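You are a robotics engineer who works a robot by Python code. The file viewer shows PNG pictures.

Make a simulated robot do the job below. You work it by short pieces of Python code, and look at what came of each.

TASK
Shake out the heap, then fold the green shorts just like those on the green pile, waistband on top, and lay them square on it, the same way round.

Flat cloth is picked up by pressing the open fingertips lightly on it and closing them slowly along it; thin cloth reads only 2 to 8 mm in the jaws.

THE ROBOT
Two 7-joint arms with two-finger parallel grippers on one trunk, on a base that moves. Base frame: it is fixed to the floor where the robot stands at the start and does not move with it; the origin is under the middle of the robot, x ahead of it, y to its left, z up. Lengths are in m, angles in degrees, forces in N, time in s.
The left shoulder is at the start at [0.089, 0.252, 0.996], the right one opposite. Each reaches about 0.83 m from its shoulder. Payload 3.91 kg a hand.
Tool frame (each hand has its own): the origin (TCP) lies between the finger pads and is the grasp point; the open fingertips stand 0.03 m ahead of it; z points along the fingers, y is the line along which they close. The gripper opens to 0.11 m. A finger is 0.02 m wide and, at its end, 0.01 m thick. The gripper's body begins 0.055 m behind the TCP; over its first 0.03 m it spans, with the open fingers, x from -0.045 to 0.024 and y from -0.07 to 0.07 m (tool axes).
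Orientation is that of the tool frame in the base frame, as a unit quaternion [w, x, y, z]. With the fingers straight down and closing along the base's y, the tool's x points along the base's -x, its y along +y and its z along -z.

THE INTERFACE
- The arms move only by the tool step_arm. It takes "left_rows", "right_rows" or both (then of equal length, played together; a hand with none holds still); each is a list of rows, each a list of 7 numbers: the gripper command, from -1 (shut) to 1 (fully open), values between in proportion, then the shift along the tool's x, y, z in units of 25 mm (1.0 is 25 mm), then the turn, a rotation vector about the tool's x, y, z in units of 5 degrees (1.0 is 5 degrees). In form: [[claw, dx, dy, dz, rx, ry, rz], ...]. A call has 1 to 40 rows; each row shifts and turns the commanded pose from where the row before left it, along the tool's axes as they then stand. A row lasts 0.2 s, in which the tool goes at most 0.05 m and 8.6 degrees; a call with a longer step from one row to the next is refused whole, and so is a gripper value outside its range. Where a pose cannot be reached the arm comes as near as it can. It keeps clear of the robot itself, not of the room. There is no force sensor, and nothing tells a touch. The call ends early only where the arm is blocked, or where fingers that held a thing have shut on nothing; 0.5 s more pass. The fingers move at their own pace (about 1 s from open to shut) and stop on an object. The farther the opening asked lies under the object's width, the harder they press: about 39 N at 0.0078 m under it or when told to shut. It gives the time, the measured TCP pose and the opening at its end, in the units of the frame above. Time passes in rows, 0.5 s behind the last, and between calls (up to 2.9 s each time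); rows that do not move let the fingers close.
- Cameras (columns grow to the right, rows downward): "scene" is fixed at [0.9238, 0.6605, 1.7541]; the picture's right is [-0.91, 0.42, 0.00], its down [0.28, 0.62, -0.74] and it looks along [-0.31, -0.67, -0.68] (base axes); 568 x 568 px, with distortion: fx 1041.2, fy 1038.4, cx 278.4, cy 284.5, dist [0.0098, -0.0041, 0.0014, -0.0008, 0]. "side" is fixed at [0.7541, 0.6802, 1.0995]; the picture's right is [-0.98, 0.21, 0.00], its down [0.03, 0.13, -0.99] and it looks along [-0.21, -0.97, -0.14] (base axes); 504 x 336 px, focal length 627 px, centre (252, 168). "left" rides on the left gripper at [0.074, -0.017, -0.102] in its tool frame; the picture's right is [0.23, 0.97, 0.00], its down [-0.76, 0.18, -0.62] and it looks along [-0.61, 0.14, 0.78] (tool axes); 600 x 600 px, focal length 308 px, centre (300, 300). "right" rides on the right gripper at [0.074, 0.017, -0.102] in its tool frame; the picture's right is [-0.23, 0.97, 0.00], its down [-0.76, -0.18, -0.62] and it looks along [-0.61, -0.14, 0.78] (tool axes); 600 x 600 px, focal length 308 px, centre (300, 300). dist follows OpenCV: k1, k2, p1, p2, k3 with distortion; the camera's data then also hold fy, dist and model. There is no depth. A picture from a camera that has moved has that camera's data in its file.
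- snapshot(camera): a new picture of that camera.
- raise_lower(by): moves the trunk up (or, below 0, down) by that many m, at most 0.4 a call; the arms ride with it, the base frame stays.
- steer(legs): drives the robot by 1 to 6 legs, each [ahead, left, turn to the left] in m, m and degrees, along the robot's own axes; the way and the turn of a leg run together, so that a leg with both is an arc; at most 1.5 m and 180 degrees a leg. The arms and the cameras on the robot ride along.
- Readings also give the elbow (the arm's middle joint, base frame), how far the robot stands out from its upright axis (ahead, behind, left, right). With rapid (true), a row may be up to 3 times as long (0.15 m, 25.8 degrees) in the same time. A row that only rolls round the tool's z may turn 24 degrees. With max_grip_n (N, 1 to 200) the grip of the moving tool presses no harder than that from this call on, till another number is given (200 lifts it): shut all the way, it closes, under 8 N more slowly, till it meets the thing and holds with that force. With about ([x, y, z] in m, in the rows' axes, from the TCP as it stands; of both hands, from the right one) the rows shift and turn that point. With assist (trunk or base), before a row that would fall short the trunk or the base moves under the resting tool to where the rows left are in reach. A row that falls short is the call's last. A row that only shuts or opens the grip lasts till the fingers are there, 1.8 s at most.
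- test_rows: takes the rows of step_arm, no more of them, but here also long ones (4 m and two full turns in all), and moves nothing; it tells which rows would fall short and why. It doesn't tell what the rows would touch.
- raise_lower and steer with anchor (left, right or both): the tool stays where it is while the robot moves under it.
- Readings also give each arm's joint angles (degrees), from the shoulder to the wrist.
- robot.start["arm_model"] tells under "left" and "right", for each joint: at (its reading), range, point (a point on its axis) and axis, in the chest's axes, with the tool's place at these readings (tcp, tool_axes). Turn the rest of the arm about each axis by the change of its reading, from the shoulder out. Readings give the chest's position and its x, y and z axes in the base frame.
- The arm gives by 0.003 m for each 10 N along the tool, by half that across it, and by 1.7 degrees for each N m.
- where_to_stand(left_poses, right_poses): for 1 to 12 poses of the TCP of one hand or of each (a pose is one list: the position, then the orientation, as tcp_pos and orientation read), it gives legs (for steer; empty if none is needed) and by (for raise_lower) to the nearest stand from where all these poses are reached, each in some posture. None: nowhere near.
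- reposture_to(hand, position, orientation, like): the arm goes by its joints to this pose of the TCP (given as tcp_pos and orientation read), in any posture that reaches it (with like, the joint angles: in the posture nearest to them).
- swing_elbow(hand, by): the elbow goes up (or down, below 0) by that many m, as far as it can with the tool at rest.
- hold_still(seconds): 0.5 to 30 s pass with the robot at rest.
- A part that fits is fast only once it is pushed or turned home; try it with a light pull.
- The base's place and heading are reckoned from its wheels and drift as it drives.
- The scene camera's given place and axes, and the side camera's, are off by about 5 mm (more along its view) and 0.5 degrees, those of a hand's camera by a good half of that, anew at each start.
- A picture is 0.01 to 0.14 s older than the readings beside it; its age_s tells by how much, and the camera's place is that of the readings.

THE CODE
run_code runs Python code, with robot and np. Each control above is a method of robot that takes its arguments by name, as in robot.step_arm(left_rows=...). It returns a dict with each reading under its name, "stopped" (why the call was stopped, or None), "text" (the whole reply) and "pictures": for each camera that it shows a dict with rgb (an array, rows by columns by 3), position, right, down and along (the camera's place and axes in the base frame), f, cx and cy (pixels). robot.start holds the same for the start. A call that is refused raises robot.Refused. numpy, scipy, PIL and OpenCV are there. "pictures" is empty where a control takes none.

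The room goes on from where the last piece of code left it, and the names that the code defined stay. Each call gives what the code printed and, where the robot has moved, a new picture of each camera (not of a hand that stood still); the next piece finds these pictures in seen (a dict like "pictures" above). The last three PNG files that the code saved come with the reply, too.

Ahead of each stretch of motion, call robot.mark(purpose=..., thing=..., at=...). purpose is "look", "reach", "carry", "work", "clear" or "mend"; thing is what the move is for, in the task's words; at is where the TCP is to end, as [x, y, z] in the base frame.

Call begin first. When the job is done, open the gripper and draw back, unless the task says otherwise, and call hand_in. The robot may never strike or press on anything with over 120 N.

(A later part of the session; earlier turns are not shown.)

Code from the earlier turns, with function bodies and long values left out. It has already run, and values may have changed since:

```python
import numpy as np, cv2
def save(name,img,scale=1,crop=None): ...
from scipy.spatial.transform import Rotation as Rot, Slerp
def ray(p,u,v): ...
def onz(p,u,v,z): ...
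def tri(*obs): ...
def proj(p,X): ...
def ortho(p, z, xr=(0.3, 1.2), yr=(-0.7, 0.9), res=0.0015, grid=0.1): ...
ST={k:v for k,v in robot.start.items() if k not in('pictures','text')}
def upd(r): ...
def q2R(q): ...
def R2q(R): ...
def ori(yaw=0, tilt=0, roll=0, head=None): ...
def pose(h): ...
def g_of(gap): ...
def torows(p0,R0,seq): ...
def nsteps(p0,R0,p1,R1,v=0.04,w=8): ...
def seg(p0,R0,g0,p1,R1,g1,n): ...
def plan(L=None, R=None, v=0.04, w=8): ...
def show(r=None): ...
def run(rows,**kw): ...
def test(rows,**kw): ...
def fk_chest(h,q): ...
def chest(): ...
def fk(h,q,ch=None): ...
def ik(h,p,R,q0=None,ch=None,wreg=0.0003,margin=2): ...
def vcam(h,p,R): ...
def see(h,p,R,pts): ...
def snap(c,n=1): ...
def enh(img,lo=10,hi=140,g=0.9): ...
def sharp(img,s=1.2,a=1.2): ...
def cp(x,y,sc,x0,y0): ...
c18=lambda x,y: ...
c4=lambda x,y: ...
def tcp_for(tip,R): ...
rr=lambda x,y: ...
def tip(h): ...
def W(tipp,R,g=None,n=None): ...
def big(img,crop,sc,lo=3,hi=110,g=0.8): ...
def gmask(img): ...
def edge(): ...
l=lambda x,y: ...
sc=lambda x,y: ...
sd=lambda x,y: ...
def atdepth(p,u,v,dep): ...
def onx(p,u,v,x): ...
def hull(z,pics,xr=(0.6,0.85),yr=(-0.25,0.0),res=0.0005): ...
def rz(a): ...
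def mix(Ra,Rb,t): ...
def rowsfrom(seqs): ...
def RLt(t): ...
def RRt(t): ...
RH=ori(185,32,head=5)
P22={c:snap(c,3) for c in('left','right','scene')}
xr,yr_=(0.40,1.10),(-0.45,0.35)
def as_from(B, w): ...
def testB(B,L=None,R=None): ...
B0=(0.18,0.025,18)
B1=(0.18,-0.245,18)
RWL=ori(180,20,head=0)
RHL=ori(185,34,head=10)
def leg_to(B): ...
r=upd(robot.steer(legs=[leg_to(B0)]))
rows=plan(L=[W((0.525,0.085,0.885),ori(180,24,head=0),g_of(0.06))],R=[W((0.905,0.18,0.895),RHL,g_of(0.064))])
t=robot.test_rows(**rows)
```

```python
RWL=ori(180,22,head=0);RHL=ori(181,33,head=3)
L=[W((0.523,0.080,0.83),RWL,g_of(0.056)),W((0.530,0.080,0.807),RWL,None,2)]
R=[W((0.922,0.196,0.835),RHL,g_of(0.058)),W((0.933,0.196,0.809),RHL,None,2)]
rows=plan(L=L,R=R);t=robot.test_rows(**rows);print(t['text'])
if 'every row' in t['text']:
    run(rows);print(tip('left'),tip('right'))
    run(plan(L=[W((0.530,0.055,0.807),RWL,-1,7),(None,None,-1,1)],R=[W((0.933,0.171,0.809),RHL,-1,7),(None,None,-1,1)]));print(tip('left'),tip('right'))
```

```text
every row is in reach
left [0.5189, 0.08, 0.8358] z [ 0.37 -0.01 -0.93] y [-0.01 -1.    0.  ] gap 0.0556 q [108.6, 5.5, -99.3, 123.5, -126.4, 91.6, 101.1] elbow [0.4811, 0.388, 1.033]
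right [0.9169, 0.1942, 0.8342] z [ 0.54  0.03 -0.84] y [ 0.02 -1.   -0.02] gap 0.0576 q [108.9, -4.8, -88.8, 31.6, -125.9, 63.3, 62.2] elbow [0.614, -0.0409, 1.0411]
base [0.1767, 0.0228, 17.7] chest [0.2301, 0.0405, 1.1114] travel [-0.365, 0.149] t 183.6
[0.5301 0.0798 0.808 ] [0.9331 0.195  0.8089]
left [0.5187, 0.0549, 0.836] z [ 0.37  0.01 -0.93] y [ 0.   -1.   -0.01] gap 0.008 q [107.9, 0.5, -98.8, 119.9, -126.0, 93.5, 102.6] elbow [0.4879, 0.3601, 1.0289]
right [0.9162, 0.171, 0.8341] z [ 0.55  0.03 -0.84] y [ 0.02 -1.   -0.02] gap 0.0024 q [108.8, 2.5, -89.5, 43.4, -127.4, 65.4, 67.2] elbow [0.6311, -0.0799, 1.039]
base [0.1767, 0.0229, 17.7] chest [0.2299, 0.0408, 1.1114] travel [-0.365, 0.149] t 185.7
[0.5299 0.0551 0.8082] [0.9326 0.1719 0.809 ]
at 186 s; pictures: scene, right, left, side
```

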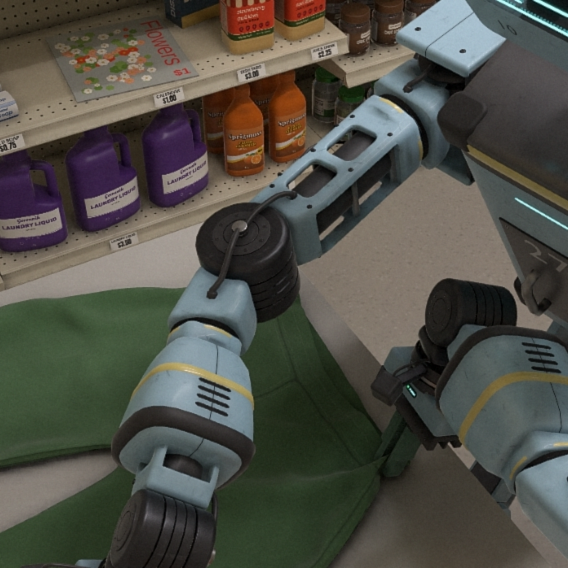

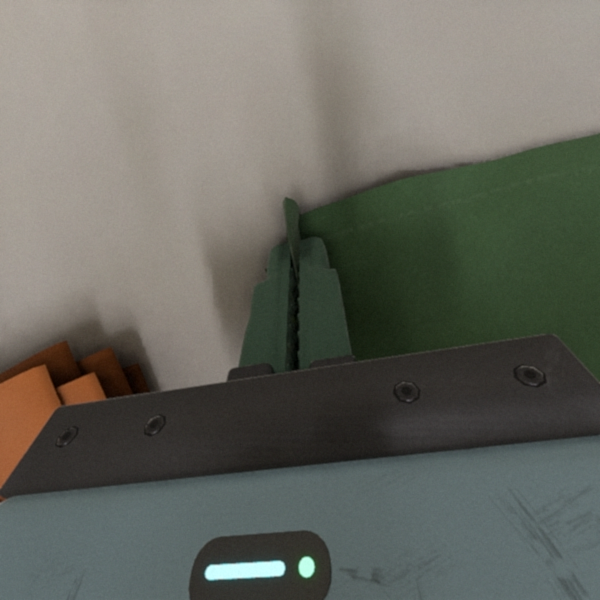

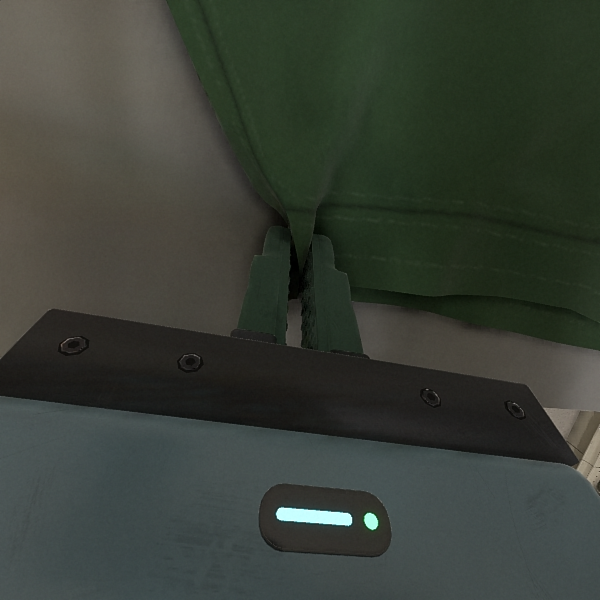

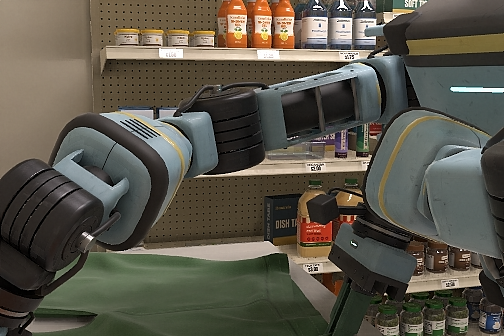

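```python
L=[W((0.53,0.048,0.845),RWL),W((0.528,0.037,0.872),RWL)]
R=[W((0.933,0.135,0.90),RHL),W((0.932,0.045,0.995),RHL)]
robot.mark(purpose='work',thing='green shorts (fold left leg onto right)',at=[0.92,-0.295,0.86])
run(plan(L=L,R=R,v=0.035))
P24={c:snap(c,1) for c in('left','right','scene','side')}
if min(ST['left_finger_gap'],ST['right_finger_gap'])>0.001:
    b=ST['robot x, y, heading']
    r=upd(robot.steer(legs=[leg_to((b[0],b[1]-0.228,b[2]))]));show(r);print(tip('left'),tip('right'))
save('a.png',np.hstack([P24['left']['rgb'],P24['right']['rgb']]))
```

```text
left [0.5171, 0.037, 0.8978] z [ 0.37 -0.01 -0.93] y [ 0.   -1.    0.01] gap 0.0052 q [112.8, -2.8, -90.9, 120.2, -117.8, 98.1, 103.3] elbow [0.497, 0.3419, 1.0609]
right [0.9153, 0.0442, 1.0205] z [ 0.55  0.03 -0.84] y [ 0.03 -1.   -0.02] gap 0.0024 q [123.4, 27.7, -82.2, 74.6, -118.4, 83.6, 62.7] elbow [0.6558, -0.2228, 1.1249]
base [0.1767, 0.0228, 17.7] chest [0.2303, 0.0407, 1.1109] travel [-0.365, 0.149] t 187.5
left [0.5191, -0.1921, 0.8974] z [ 0.37 -0.   -0.93] y [ 0.   -1.    0.01] gap 0.0052 q [112.8, -2.7, -90.9, 120.2, -117.8, 98.1, 103.3] elbow [0.498, 0.112, 1.0609]
right [0.9172, -0.1837, 1.0202] z [ 0.55  0.03 -0.84] y [ 0.03 -1.   -0.02] gap 0.0024 q [123.4, 27.6, -82.3, 74.5, -118.5, 83.6, 62.7] elbow [0.658, -0.452, 1.1249]
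base [0.177, -0.2079, 17.9] chest [0.2322, -0.1897, 1.1111] travel [-0.365, 0.149] t 190.6
[ 0.5303 -0.1922  0.8696] [ 0.9336 -0.1828  0.9951]
at 191 s; pictures: scene, right, left, side, a.png
```

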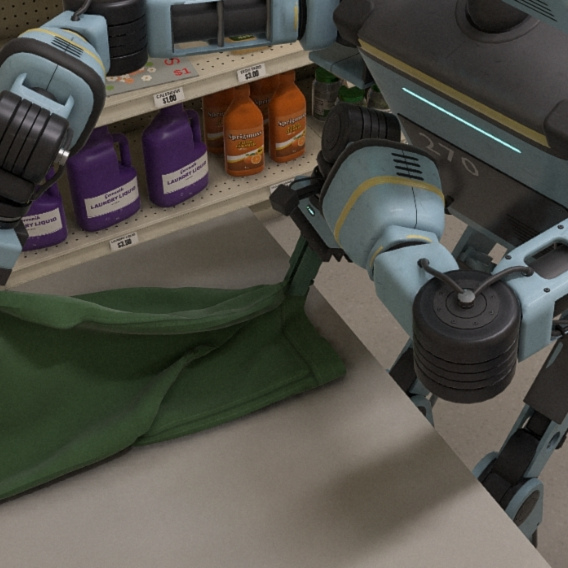

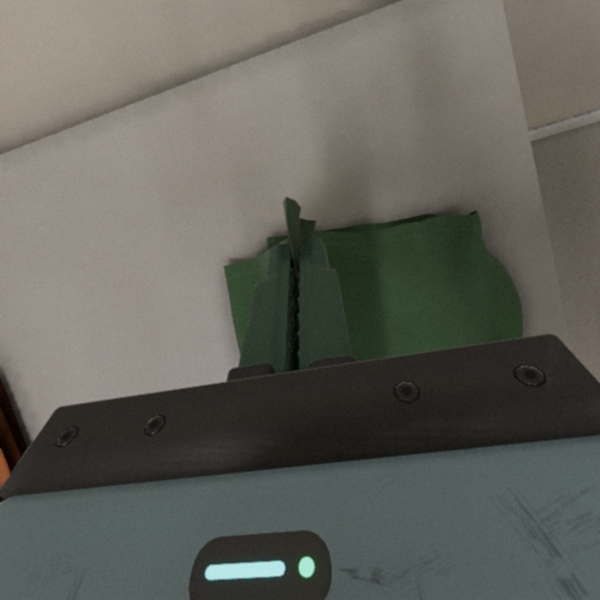

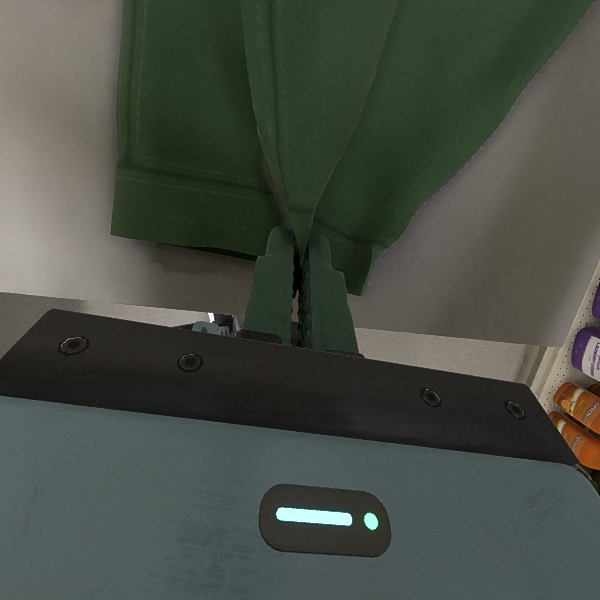

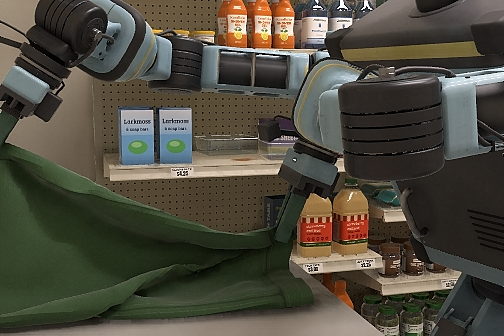

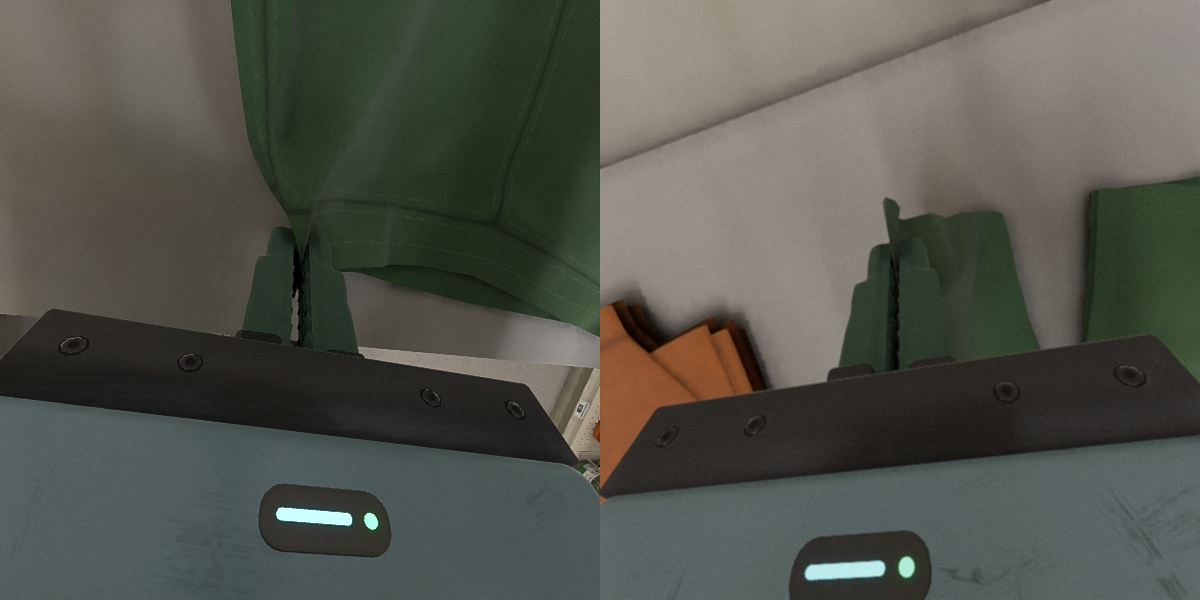

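```python
P25={c:snap(c,3) for c in('left','right','scene','side')}
print('waist low corner',onz(P25['left'],362,296,0.82),onz(P25['left'],378,247,0.82),'fold',onz(P25['left'],111,235,0.825),onz(P25['left'],116,170,0.825))
print('hem low corner',onz(P25['right'],477,211,0.815),'low inner',onz(P25['right'],268,238,0.815),'upper inner',onz(P25['right'],224,265,0.815))
save('a.png',big(P25['scene']['rgb'],(0,240,370,520),3.2,5,100,0.8))
save('b.png',big(P25['side']['rgb'],(0,130,340,336),3.5,5,100,0.8))
def roll(R,a): return Rot.from_euler('x',a,degrees=True)*R
for a in(0,15,25):
    print(a,roll(RWL,a).apply([0,0,1]),robot.test_rows(**plan(L=[W((0.52,-0.222,0.835),roll(RWL,a))],R=[W((0.937,-0.30,0.835),roll(RHL,a+10))]))['text'])
```

```text
waist low corner [ 0.5026 -0.2487  0.82  ] [ 0.5372 -0.25    0.82  ] fold [ 0.5111 -0.0878  0.825 ] [ 0.5477 -0.0887  0.825 ]
hem low corner [ 0.9553 -0.338   0.815 ] low inner [ 0.9667 -0.1277  0.815 ] upper inner [ 0.9465 -0.0731  0.815 ]
0 [ 0.3746 -0.     -0.9272] every row is in reach
15 [ 0.3746  0.24   -0.8956] every row is in reach
25 [ 0.3746  0.3918 -0.8403] left hand would fall short: row 4, 5, 6 (row 4: the arm would meet the robot's body; short by 0.004 m and 2.0 degrees; no clear posture reaches the last pose from here; it does with the base -0.1 m ahead and 0.0 to the left; it does with the tool turned by [-14.0, 2.0, -5.0] degrees about the base axes; with assist the robot looks for a place from which the rows are in reach)
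at 191 s; pictures: scene, side, a.png, b.png
```

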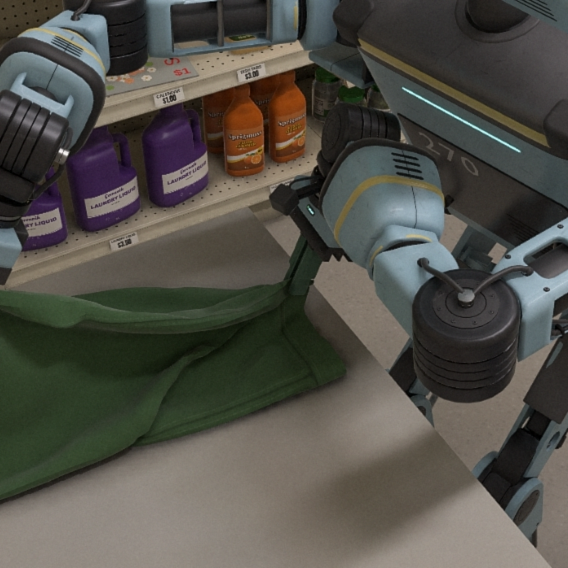

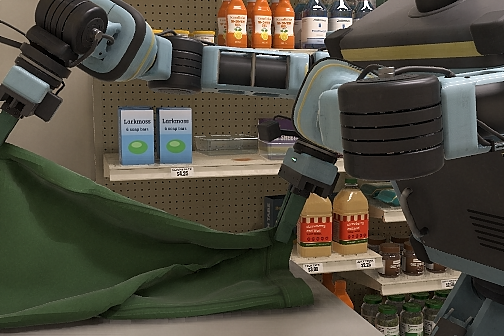

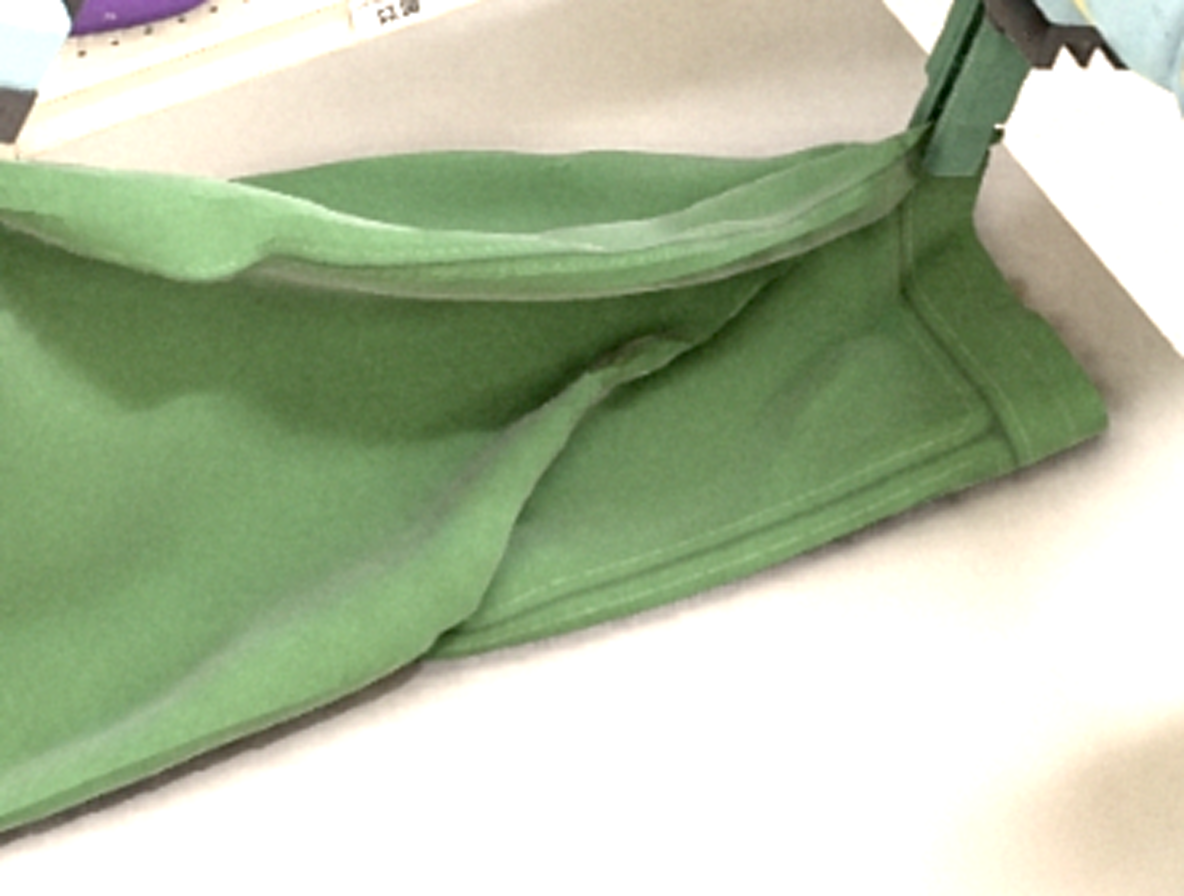

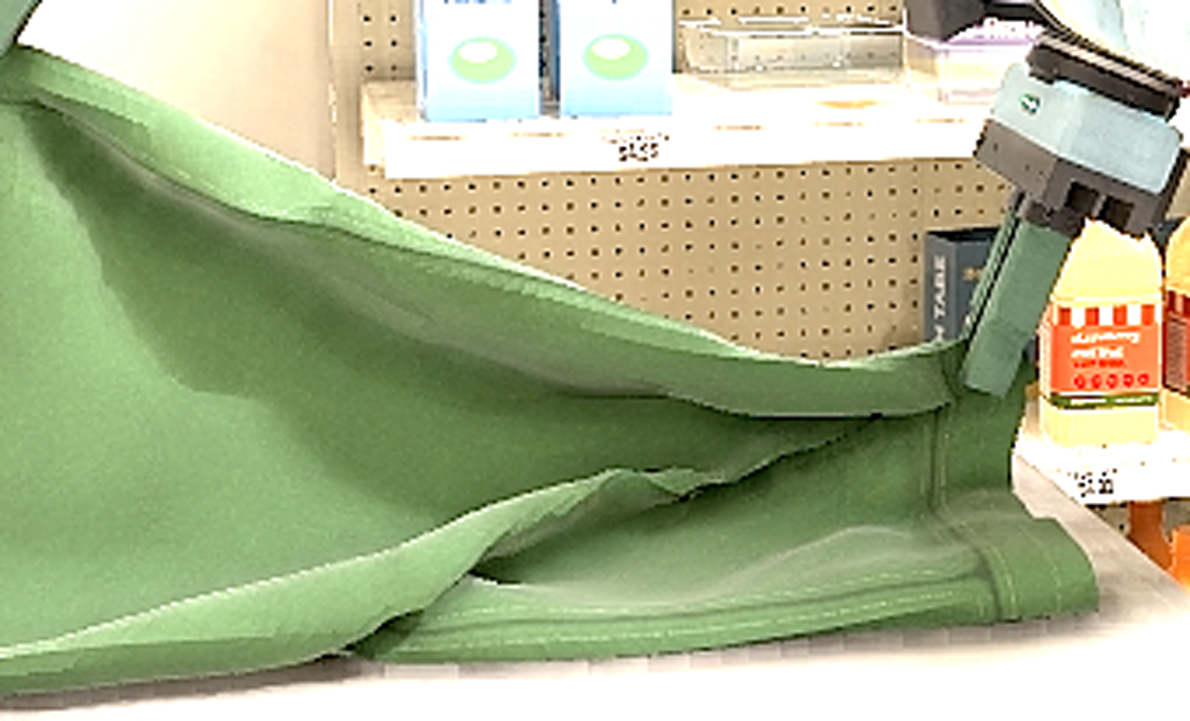

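```python
L=[W((0.526,-0.207,0.858),roll(RWL,9)),W((0.523,-0.217,0.835),roll(RWL,16))]
R=[W((0.936,-0.275,0.925),roll(RHL,16)),W((0.938,-0.328,0.833),roll(RHL,30))]
rows=plan(L=L,R=R,v=0.042);t=robot.test_rows(**rows);print(t['text'])
if 'every row' in t['text']: run(rows)
```

```text
every row is in reach
left [0.5119, -0.2261, 0.8623] z [ 0.38  0.25 -0.89] y [ 0.   -0.96 -0.27] gap 0.0048 q [110.6, -16.9, -97.8, 106.9, -117.6, 108.3, 101.2] elbow [0.4998, 0.0291, 1.049]
right [0.9219, -0.3416, 0.8539] z [ 0.55  0.44 -0.71] y [ 0.03 -0.86 -0.52] gap 0.0024 q [95.2, 58.4, -74.3, 87.4, -109.9, 39.8, 57.8] elbow [0.584, -0.6241, 1.0271]
base [0.177, -0.2083, 17.9] chest [0.2317, -0.1909, 1.1117] travel [-0.365, 0.149] t 193.7
at 194 s; pictures: scene, right, left, side
```

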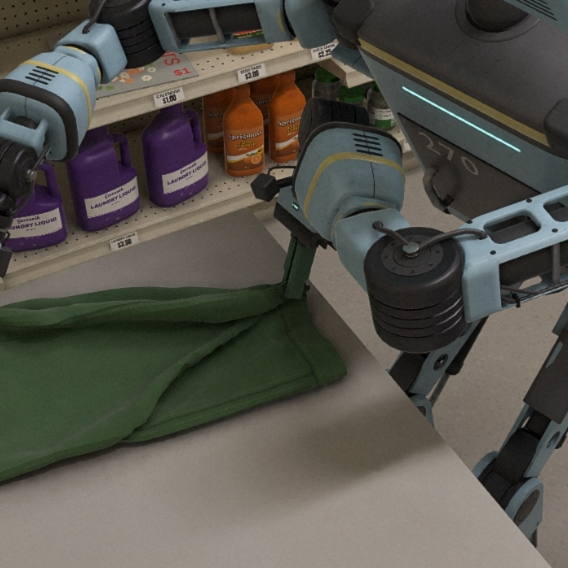

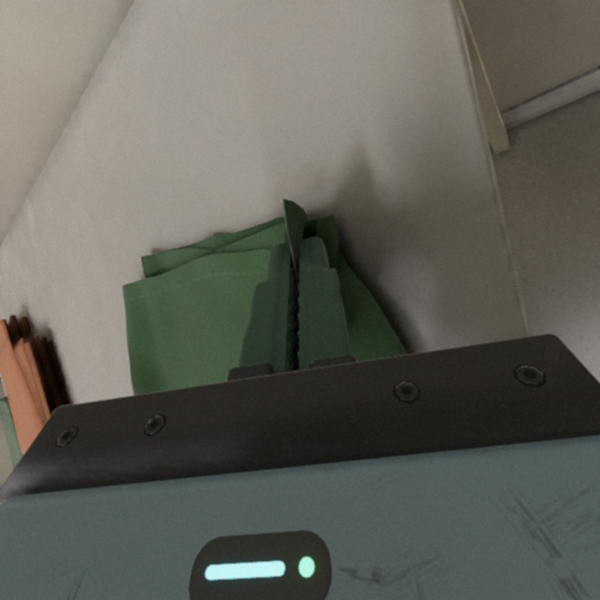

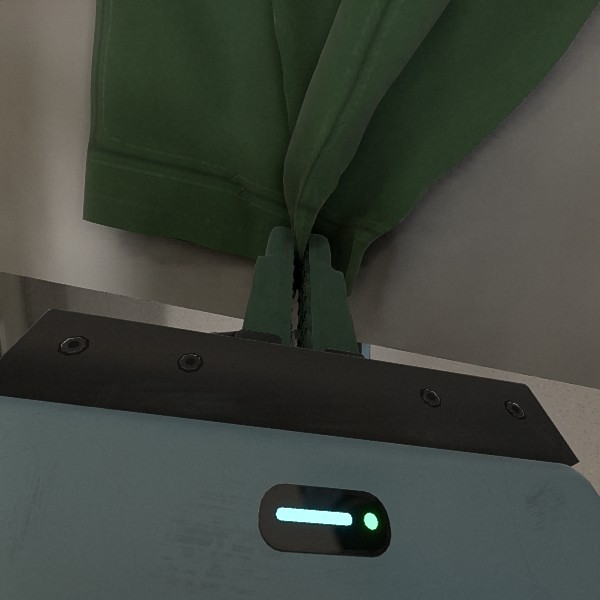

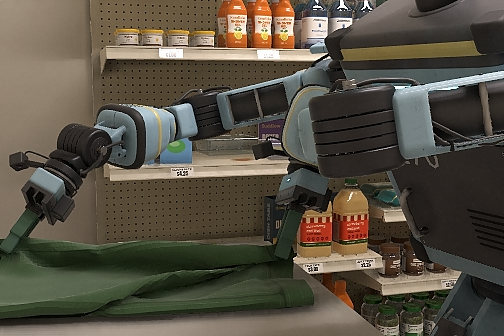

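```python
Rl1=roll(RWL,16);Rr1=roll(RHL,30)
L=[W((0.523,-0.228,0.836),Rl1,g_of(0.034),2),W((0.518,-0.236,0.875),roll(RWL,10),g_of(0.045),2),((0.575,-0.14,1.02),ori(182,30,head=0),g_of(0.06))]
R=[W((0.938,-0.340,0.832),Rr1,g_of(0.034),2),W((0.925,-0.36,0.87),roll(RHL,24),g_of(0.045),2),((0.76,-0.33,1.07),ori(183,30,head=5),g_of(0.07))]
rows=plan(L=L,R=R);t=robot.test_rows(**rows);print(t['text'])
if 'every row' in t['text']:
    robot.mark(purpose='clear',thing='green shorts',at=[0.76,-0.33,1.07])
    run(rows)
    P26={c:snap(c,3) for c in('left','right','scene','side')}
    xr,yr_=(0.44,1.04),(-0.46,0.04)
    save('a.png',np.hstack([enh(ortho(P26[c],z,xr,yr_,0.0008,0.05),5,150,0.8) for c,z in(('left',0.825),('right',0.825))]));save('c.png',big(P26['scene']['rgb'],(0,240,370,520),3.2,5,100,0.8))
```

```text
left hand would fall short: row 2 (row 2: the arm would meet the robot's body; short by 0.004 m and 0.0 degrees; another posture of the arm reaches the last pose; with assist the robot looks for a place from which the rows are in reach)
at 194 s; pictures: scene, side
```

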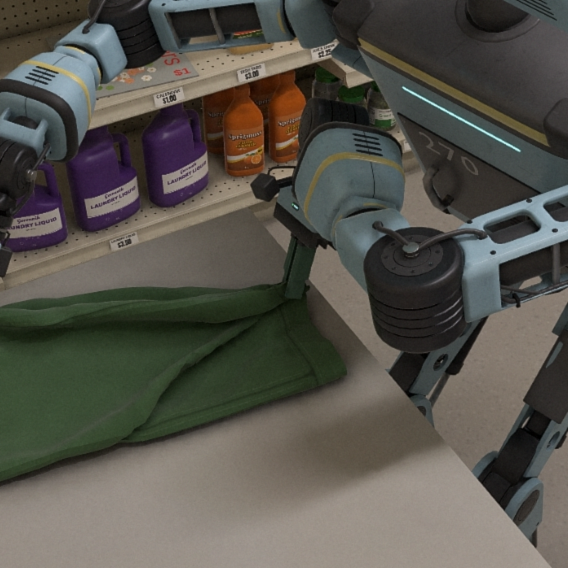

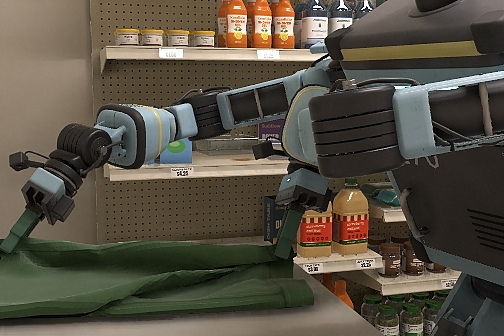

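```python
L=[W((0.523,-0.229,0.836),roll(RWL,9),g_of(0.034),2),W((0.519,-0.236,0.878),roll(RWL,3),g_of(0.045),2),((0.575,-0.12,1.02),ori(182,30,head=0),g_of(0.06))]
rows=plan(L=L,R=R);t=robot.test_rows(**rows);print(t['text'])
if 'every row' in t['text']:
    robot.mark(purpose='clear',thing='green shorts',at=[0.76,-0.33,1.07])
    run(rows)
    P26={c:snap(c,3) for c in('left','right','scene','side')}
    xr,yr_=(0.44,1.04),(-0.46,0.04)
    save('a.png',np.hstack([enh(ortho(P26[c],z,xr,yr_,0.0008,0.05),5,150,0.8) for c,z in(('left',0.825),('right',0.825))]));save('c.png',big(P26['scene']['rgb'],(0,240,370,520),3.2,5,100,0.8))
```

```text
every row is in reach
left [0.5753, -0.1204, 1.0204] z [ 0.5   0.01 -0.87] y [ 0.03 -1.    0.01] gap 0.0608 q [128.3, 10.6, -81.3, 121.5, -107.3, 96.3, 93.5] elbow [0.474, 0.1851, 1.156]
right [0.7608, -0.3316, 1.071] z [ 0.5   0.05 -0.87] y [ 0.06 -1.   -0.02] gap 0.07 q [124.7, 58.5, -70.6, 119.3, -105.0, 99.8, 70.9] elbow [0.5961, -0.6211, 1.1281]
base [0.177, -0.2083, 17.9] chest [0.2318, -0.191, 1.1112] travel [-0.365, 0.149] t 196.7
at 197 s; pictures: scene, right, left, side, a.png, c.png
```

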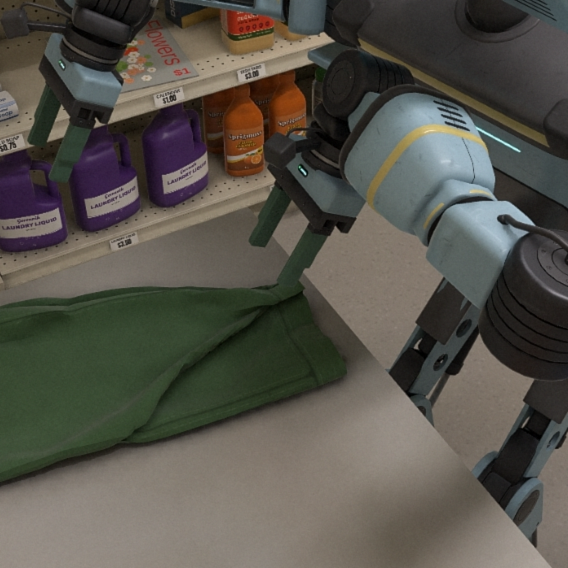

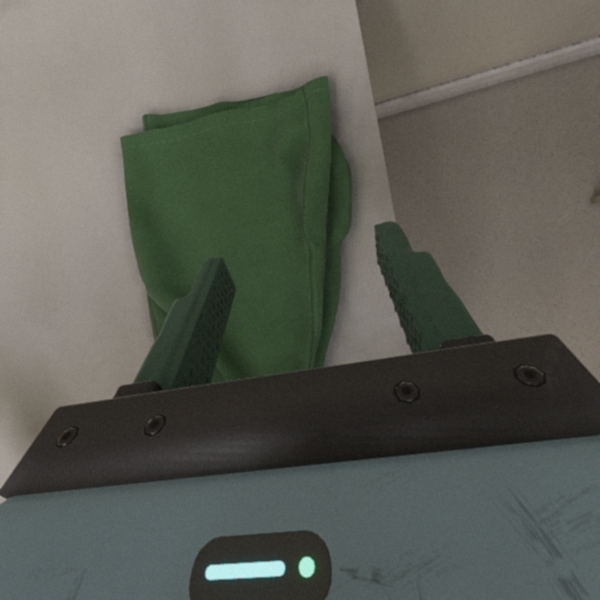

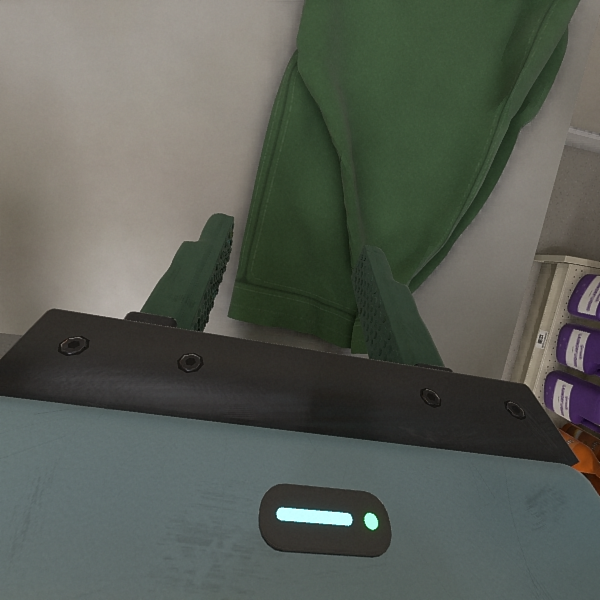

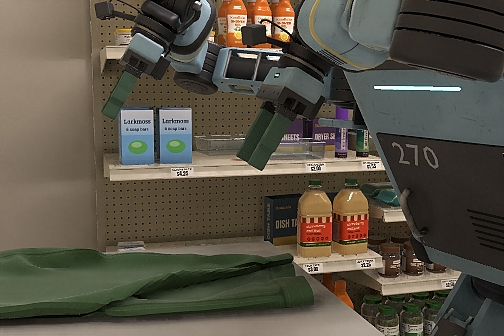

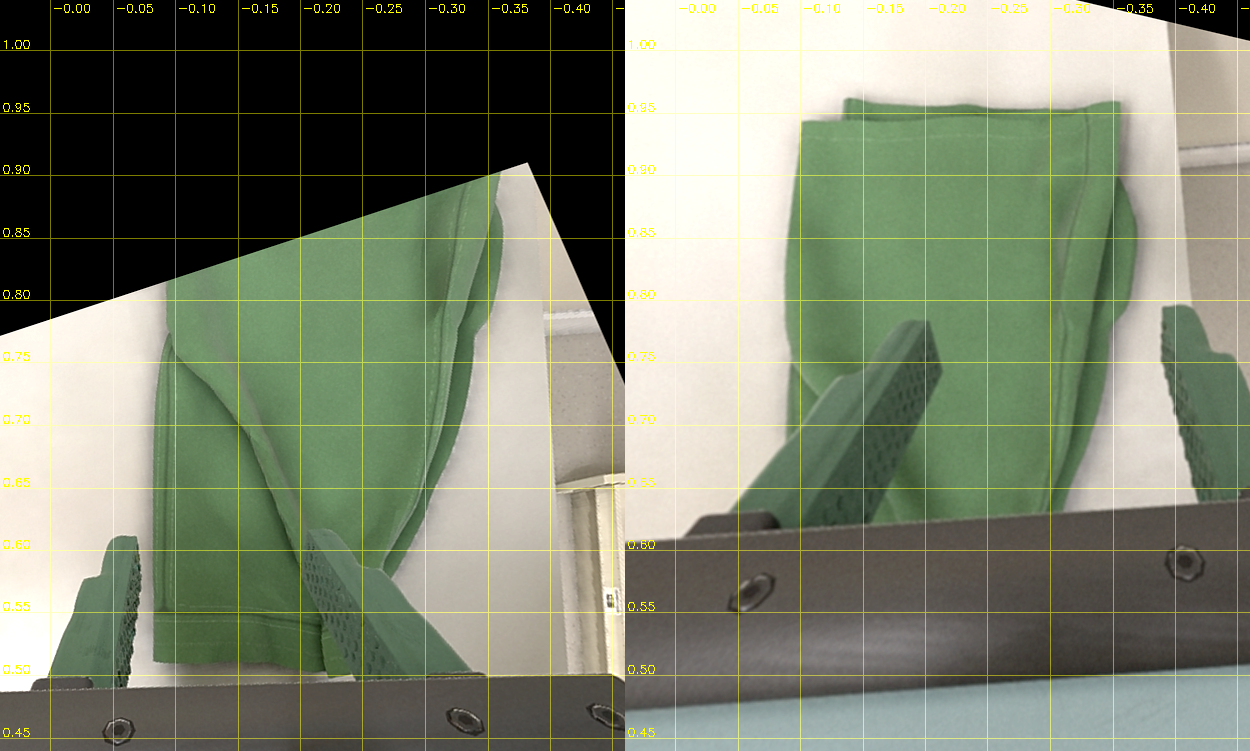

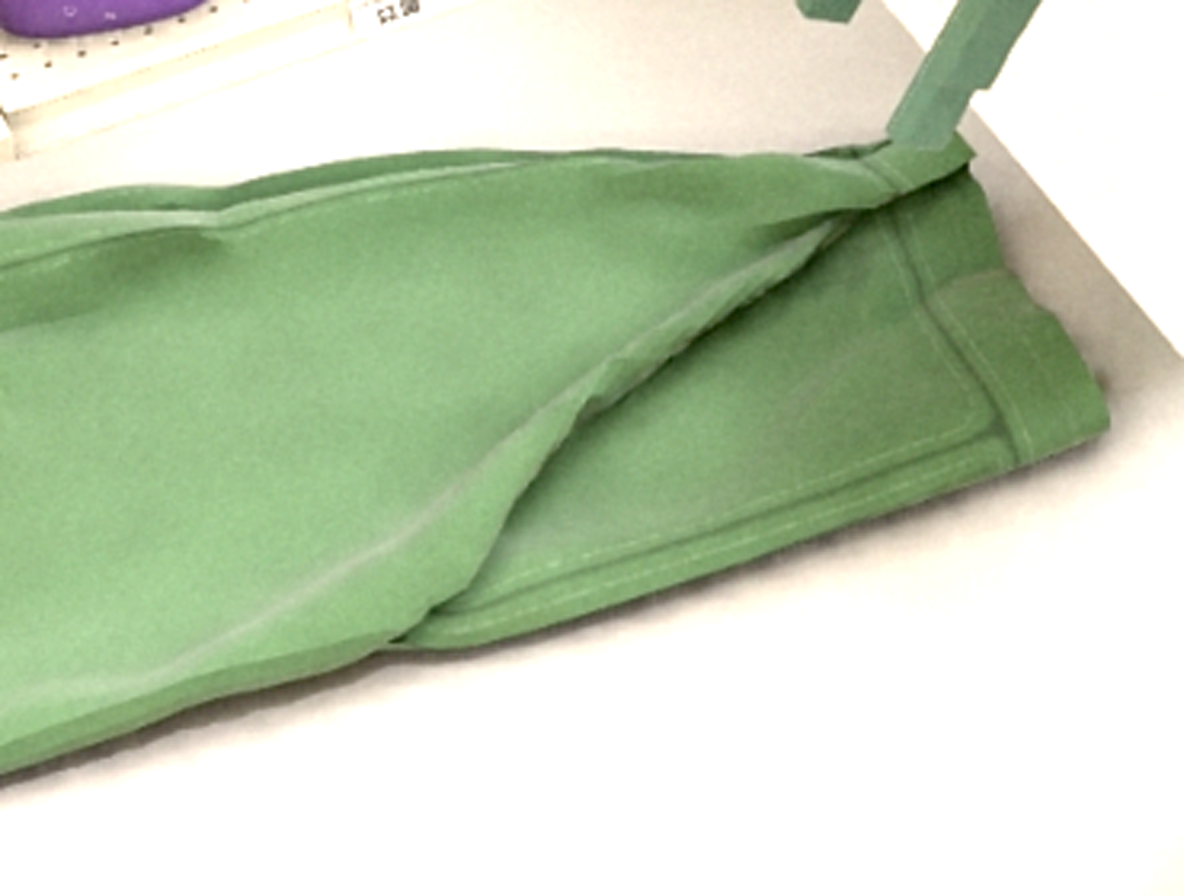

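```python
def ony(p,u,v,y):
    o,d=ray(p,u,v);return o+d*(y-o[1])/d[1]
print('knee',ony(P26['scene'],520,505,0.025))
robot.mark(purpose='reach',thing='green shorts (hem corners)',at=[0.92,-0.32,0.835])
r=upd(robot.steer(legs=[leg_to((0.195,-0.19,0))]));show(r)
P27={c:snap(c,3) for c in('left','right','scene','side')}
xr,yr_=(0.44,1.04),(-0.46,0.04)
save('a.png',np.hstack([enh(ortho(P27[c],z,xr,yr_,0.0008,0.05),5,150,0.8) for c,z in(('left',0.825),('right',0.825))]));save('c.png',big(P27['scene']['rgb'],(100,240,370,460),4,5,100,0.8))
```

```text
knee [0.2615 0.025  0.5506]
left [0.6014, -0.2246, 1.0193] z [ 0.48 -0.14 -0.87] y [-0.27 -0.96  0.01] gap 0.0608 q [128.3, 10.7, -81.4, 121.6, -107.4, 96.2, 93.4] elbow [0.5961, 0.097, 1.1549]
right [0.714, -0.4825, 1.071] z [ 0.49 -0.1  -0.87] y [-0.24 -0.97 -0.02] gap 0.07 q [124.6, 58.5, -70.6, 119.3, -105.0, 99.8, 70.8] elbow [0.469, -0.7091, 1.128]
base [0.1997, -0.1867, 0.5] chest [0.2523, -0.1886, 1.1112] travel [-0.366, 0.149] t 198.2
at 198 s; pictures: scene, right, left, side, a.png, c.png
```

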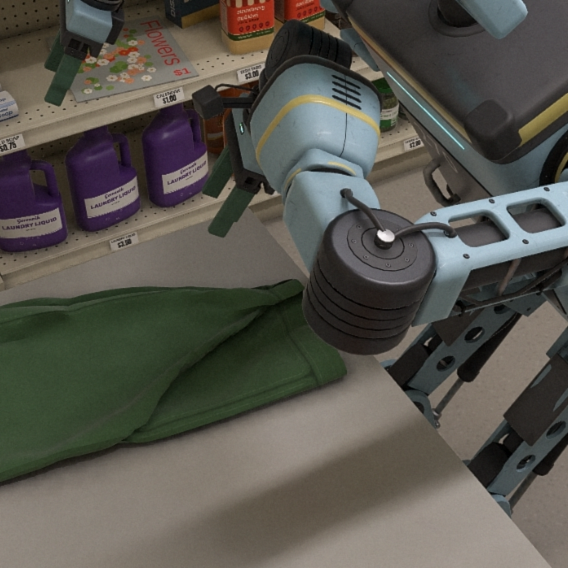

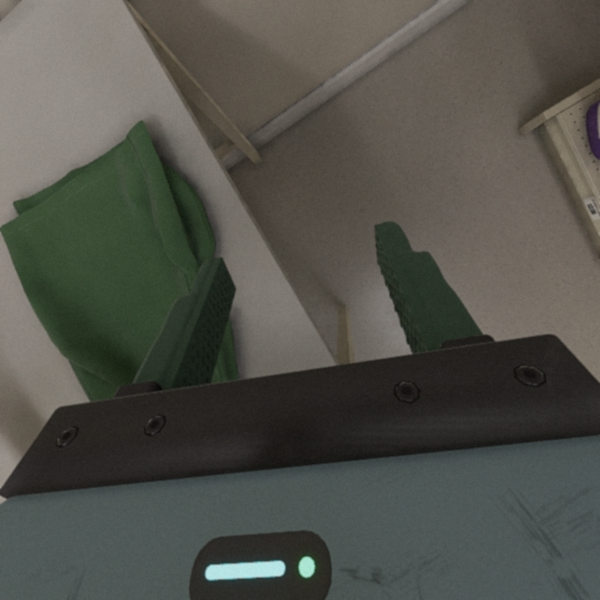

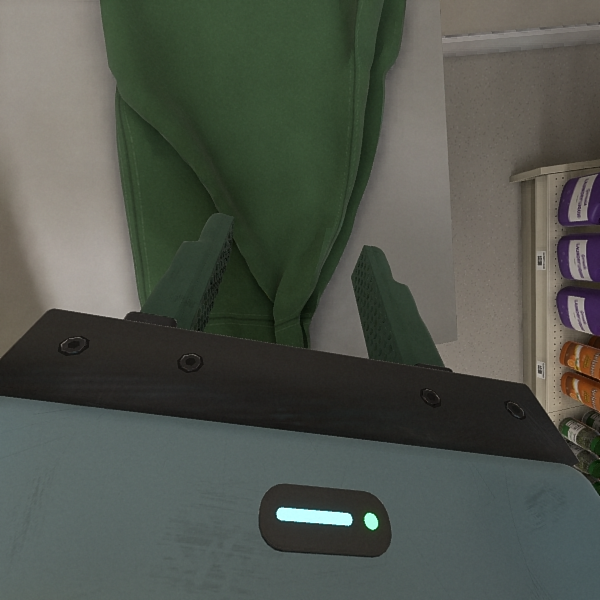

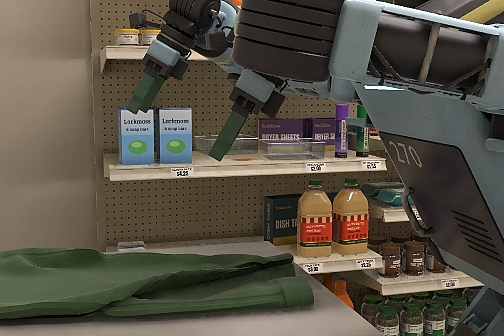

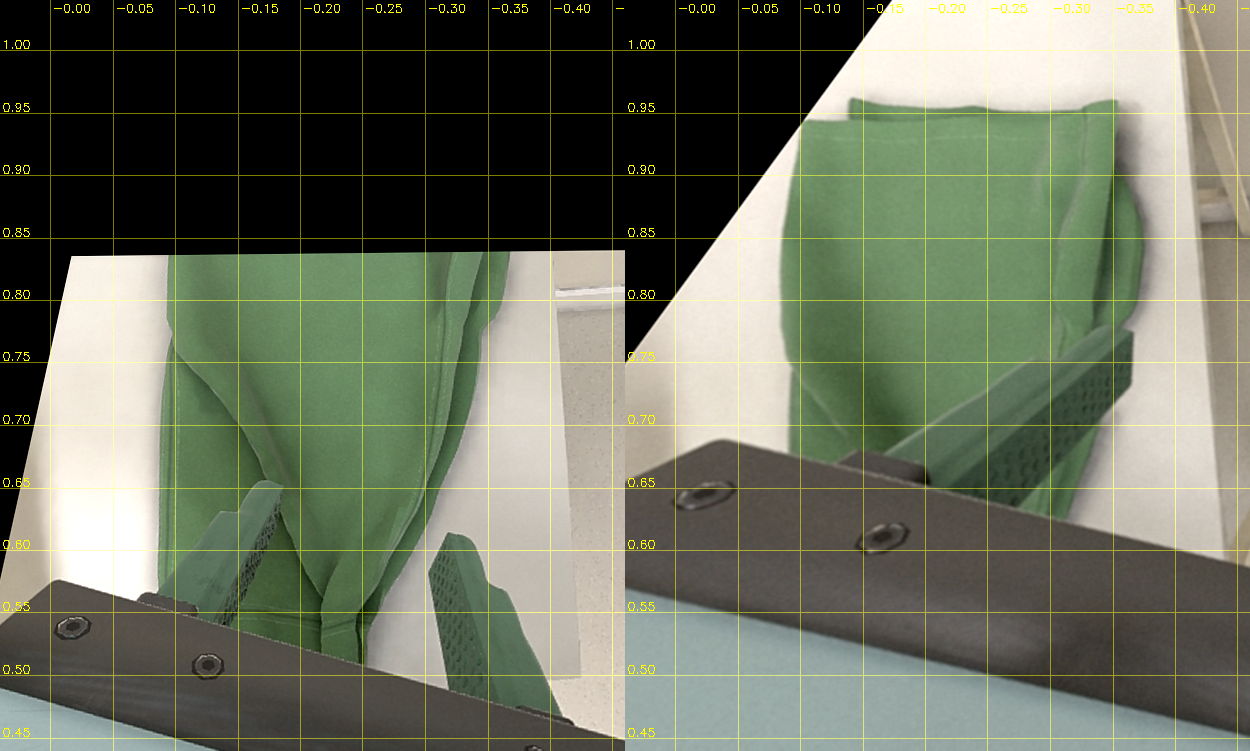

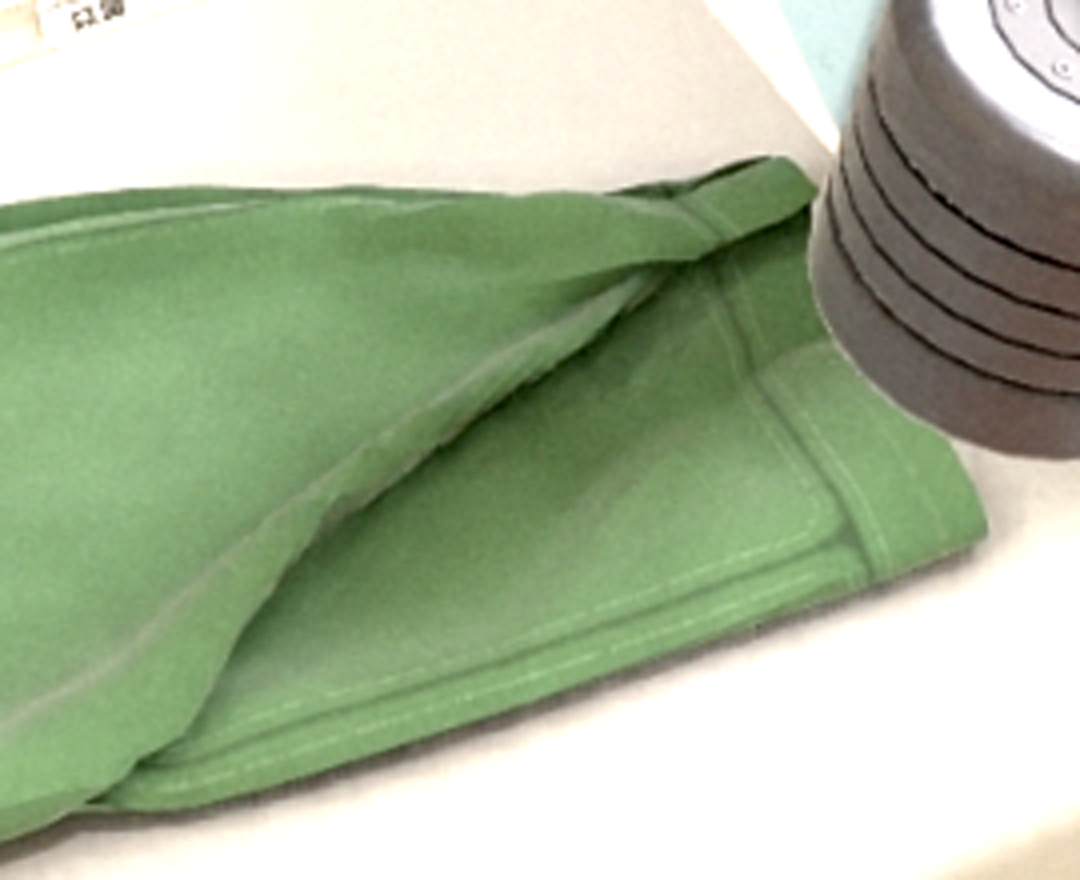

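```python
def u2(a): return np.array([np.cos(np.radians(a)),np.sin(np.radians(a)),0])
def lean(R,ax,a): return Rot.from_euler(ax,a,degrees=True)*R
RLc=ori(130,35,head=-50);RRc=ori(230,35,head=50)
iL=np.array([0.917,-0.176,0.8095]);iR=np.array([0.921,-0.312,0.8095]);wL,wR=0.074,0.072
cL=iL+u2(40)*wL/2;cR=iR+u2(-40)*wR/2
RLe=lean(ori(90,22,head=-90),'y',-38);RRe=lean(ori(270,22,head=90),'y',-38);print(RLe.apply([0,0,1]),RRe.apply([0,0,1]))
La=[W(cL-0.10*RLc.apply([0,0,1]),RLc,g_of(wL)),W(cL,RLc)];Ra=[W(cR-0.10*RRc.apply([0,0,1]),RRc,g_of(wR)),W(cR,RRc)]
arc=[(0.895,0.87,0.15),(0.83,0.925,0.4),(0.76,0.94,0.6),(0.68,0.92,0.85),(0.61,0.86,1)]
Lf_=[W((x,iL[1],z),mix(RLc,RLe,t),-1) for x,z,t in arc];Rf_=[W((x,iR[1],z),mix(RRc,RRe,t),-1) for x,z,t in arc]
print(robot.test_rows(**plan(L=La+Lf_,R=Ra+Rf_,v=0.06,w=12))['text'])
for h,X in(('left',La+Lf_),('right',Ra+Rf_)):
    q=None
    for w in X: q,e,a=ik(h,w[0],w[1],q);print(h,q,e,a)
```

```text
[ 0.5708 -0.3746 -0.7306] [ 0.5708  0.3746 -0.7306]
right hand would fall short: row 18 (row 18: joint 4 at its end (1 is at the shoulder); short by 0.04 m and 3.0 degrees; the last pose is in reach with the trunk moved by 0.05 m; with assist the robot looks for a place from which the rows are in reach)
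left [108.3  23.5 -74.5  67.8 -98.5  61.3  -9.2] 0.0 0.0
left [103.7   8.5 -74.8  42.9 -97.7  53.8 -21.8] 0.0 0.0
left [ 104.8   16.3  -73.2   69.2 -109.9   60.9   -7.1] 0.0 0.0
left [ 105.7   23.2  -70.7   92.3 -117.6   70.2   -2.9] 0.0 0.0
left [ 106.4   28.   -72.5  110.7 -122.7   75.3    1.4] 0.0 0.0
left [ 104.6   30.7  -77.9  128.6 -133.3   80.5    4.6] 0.0 0.0
left [  97.4   30.2  -88.4  139.5 -151.1   85.2    8.3] 0.0 0.0
right [104.1  34.8 -66.6  69.1 -95.1  65.5 -21.1] 0.0 0.0
right [100.5  21.5 -68.   49.3 -96.1  57.8 -30.3] 0.0 0.0
right [ 101.9   31.1  -69.2   76.5 -104.5   61.9  -15.8] 0.0 0.0
right [ 104.6   40.1  -69.3   99.  -109.4   66.8  -11.8] 0.0 0.0
right [ 104.6   47.1  -69.7  117.6 -114.8   69.5   -8.5] 0.0 0.0
right [ 100.9   53.4  -72.7  136.5 -126.6   71.1   -6.5] 0.0 0.0
right [  71.5   50.3  -57.3  142.  -140.1   77.   -20.3] 0.0252 4.3
at 198 s; pictures: scene, side
```

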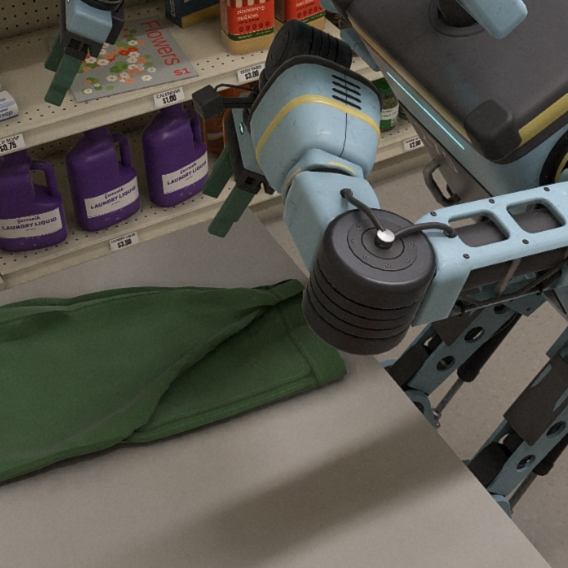

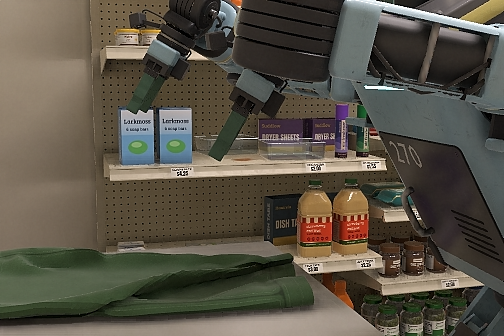

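```python
RLe=lean(ori(90,22,head=-90),'y',-28);RRe=lean(ori(270,12,head=90),'y',-22)
Lf_=[W((x,iL[1],z),mix(RLc,RLe,t),-1) for x,z,t in arc];Rf_=[W((x,iR[1],z),mix(RRc,RRe,t),-1) for x,z,t in arc]
print(robot.test_rows(**plan(L=La+Lf_,R=Ra+Rf_,v=0.06,w=12))['text'])
rows=plan(L=La[:1],R=Ra[:1]);t=robot.test_rows(**rows);print(t['text'])
if 'every row' in t['text']:
    run(rows);P28={c:snap(c,4) for c in('left','right')}
    ims=[]
    for c,cc,h_,w_ in(('left',cL,40,wL),('right',cR,-40,wR)):
        xr,yr_=(0.84,1.02),((-0.26,-0.06) if c=='left' else (-0.42,-0.22));im=enh(ortho(P28[c],0.815,xr,yr_,0.0003,0.02),5,150,0.8)
        for sg in(-1,1):
            pts=[cc+u2(h_)*sg*(w_/2+a)+u2(h_+90)*b for a,b in((0,-.01),(0,.01),(.01,.01),(.01,-.01))]
            cv2.polylines(im,[np.array([[(yr_[1]-p[1])/0.0003,(xr[1]-p[0])/0.0003] for p in pts],np.int32)],True,(255,0,0),2)
        ims.append(im)
    save('a.png',np.hstack([i[:598] for i in ims]))
```

```text
every row is in reach
every row is in reach
left [0.8969, -0.0965, 0.9165] z [ 0.36 -0.44 -0.82] y [-0.77 -0.64  0.01] gap 0.0736 q [111.4, 24.0, -80.5, 67.5, -93.8, 58.2, -9.0] elbow [0.5809, 0.173, 1.0619]
right [0.9, -0.3932, 0.9161] z [ 0.37  0.44 -0.82] y [ 0.77 -0.64  0.  ] gap 0.07 q [106.3, 35.5, -71.1, 68.9, -92.1, 63.3, -21.2] elbow [0.5529, -0.6091, 1.0449]
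base [0.1997, -0.1867, 0.5] chest [0.2514, -0.1892, 1.1119] travel [-0.366, 0.149] t 200.6
at 201 s; pictures: scene, right, left, side, a.png
```

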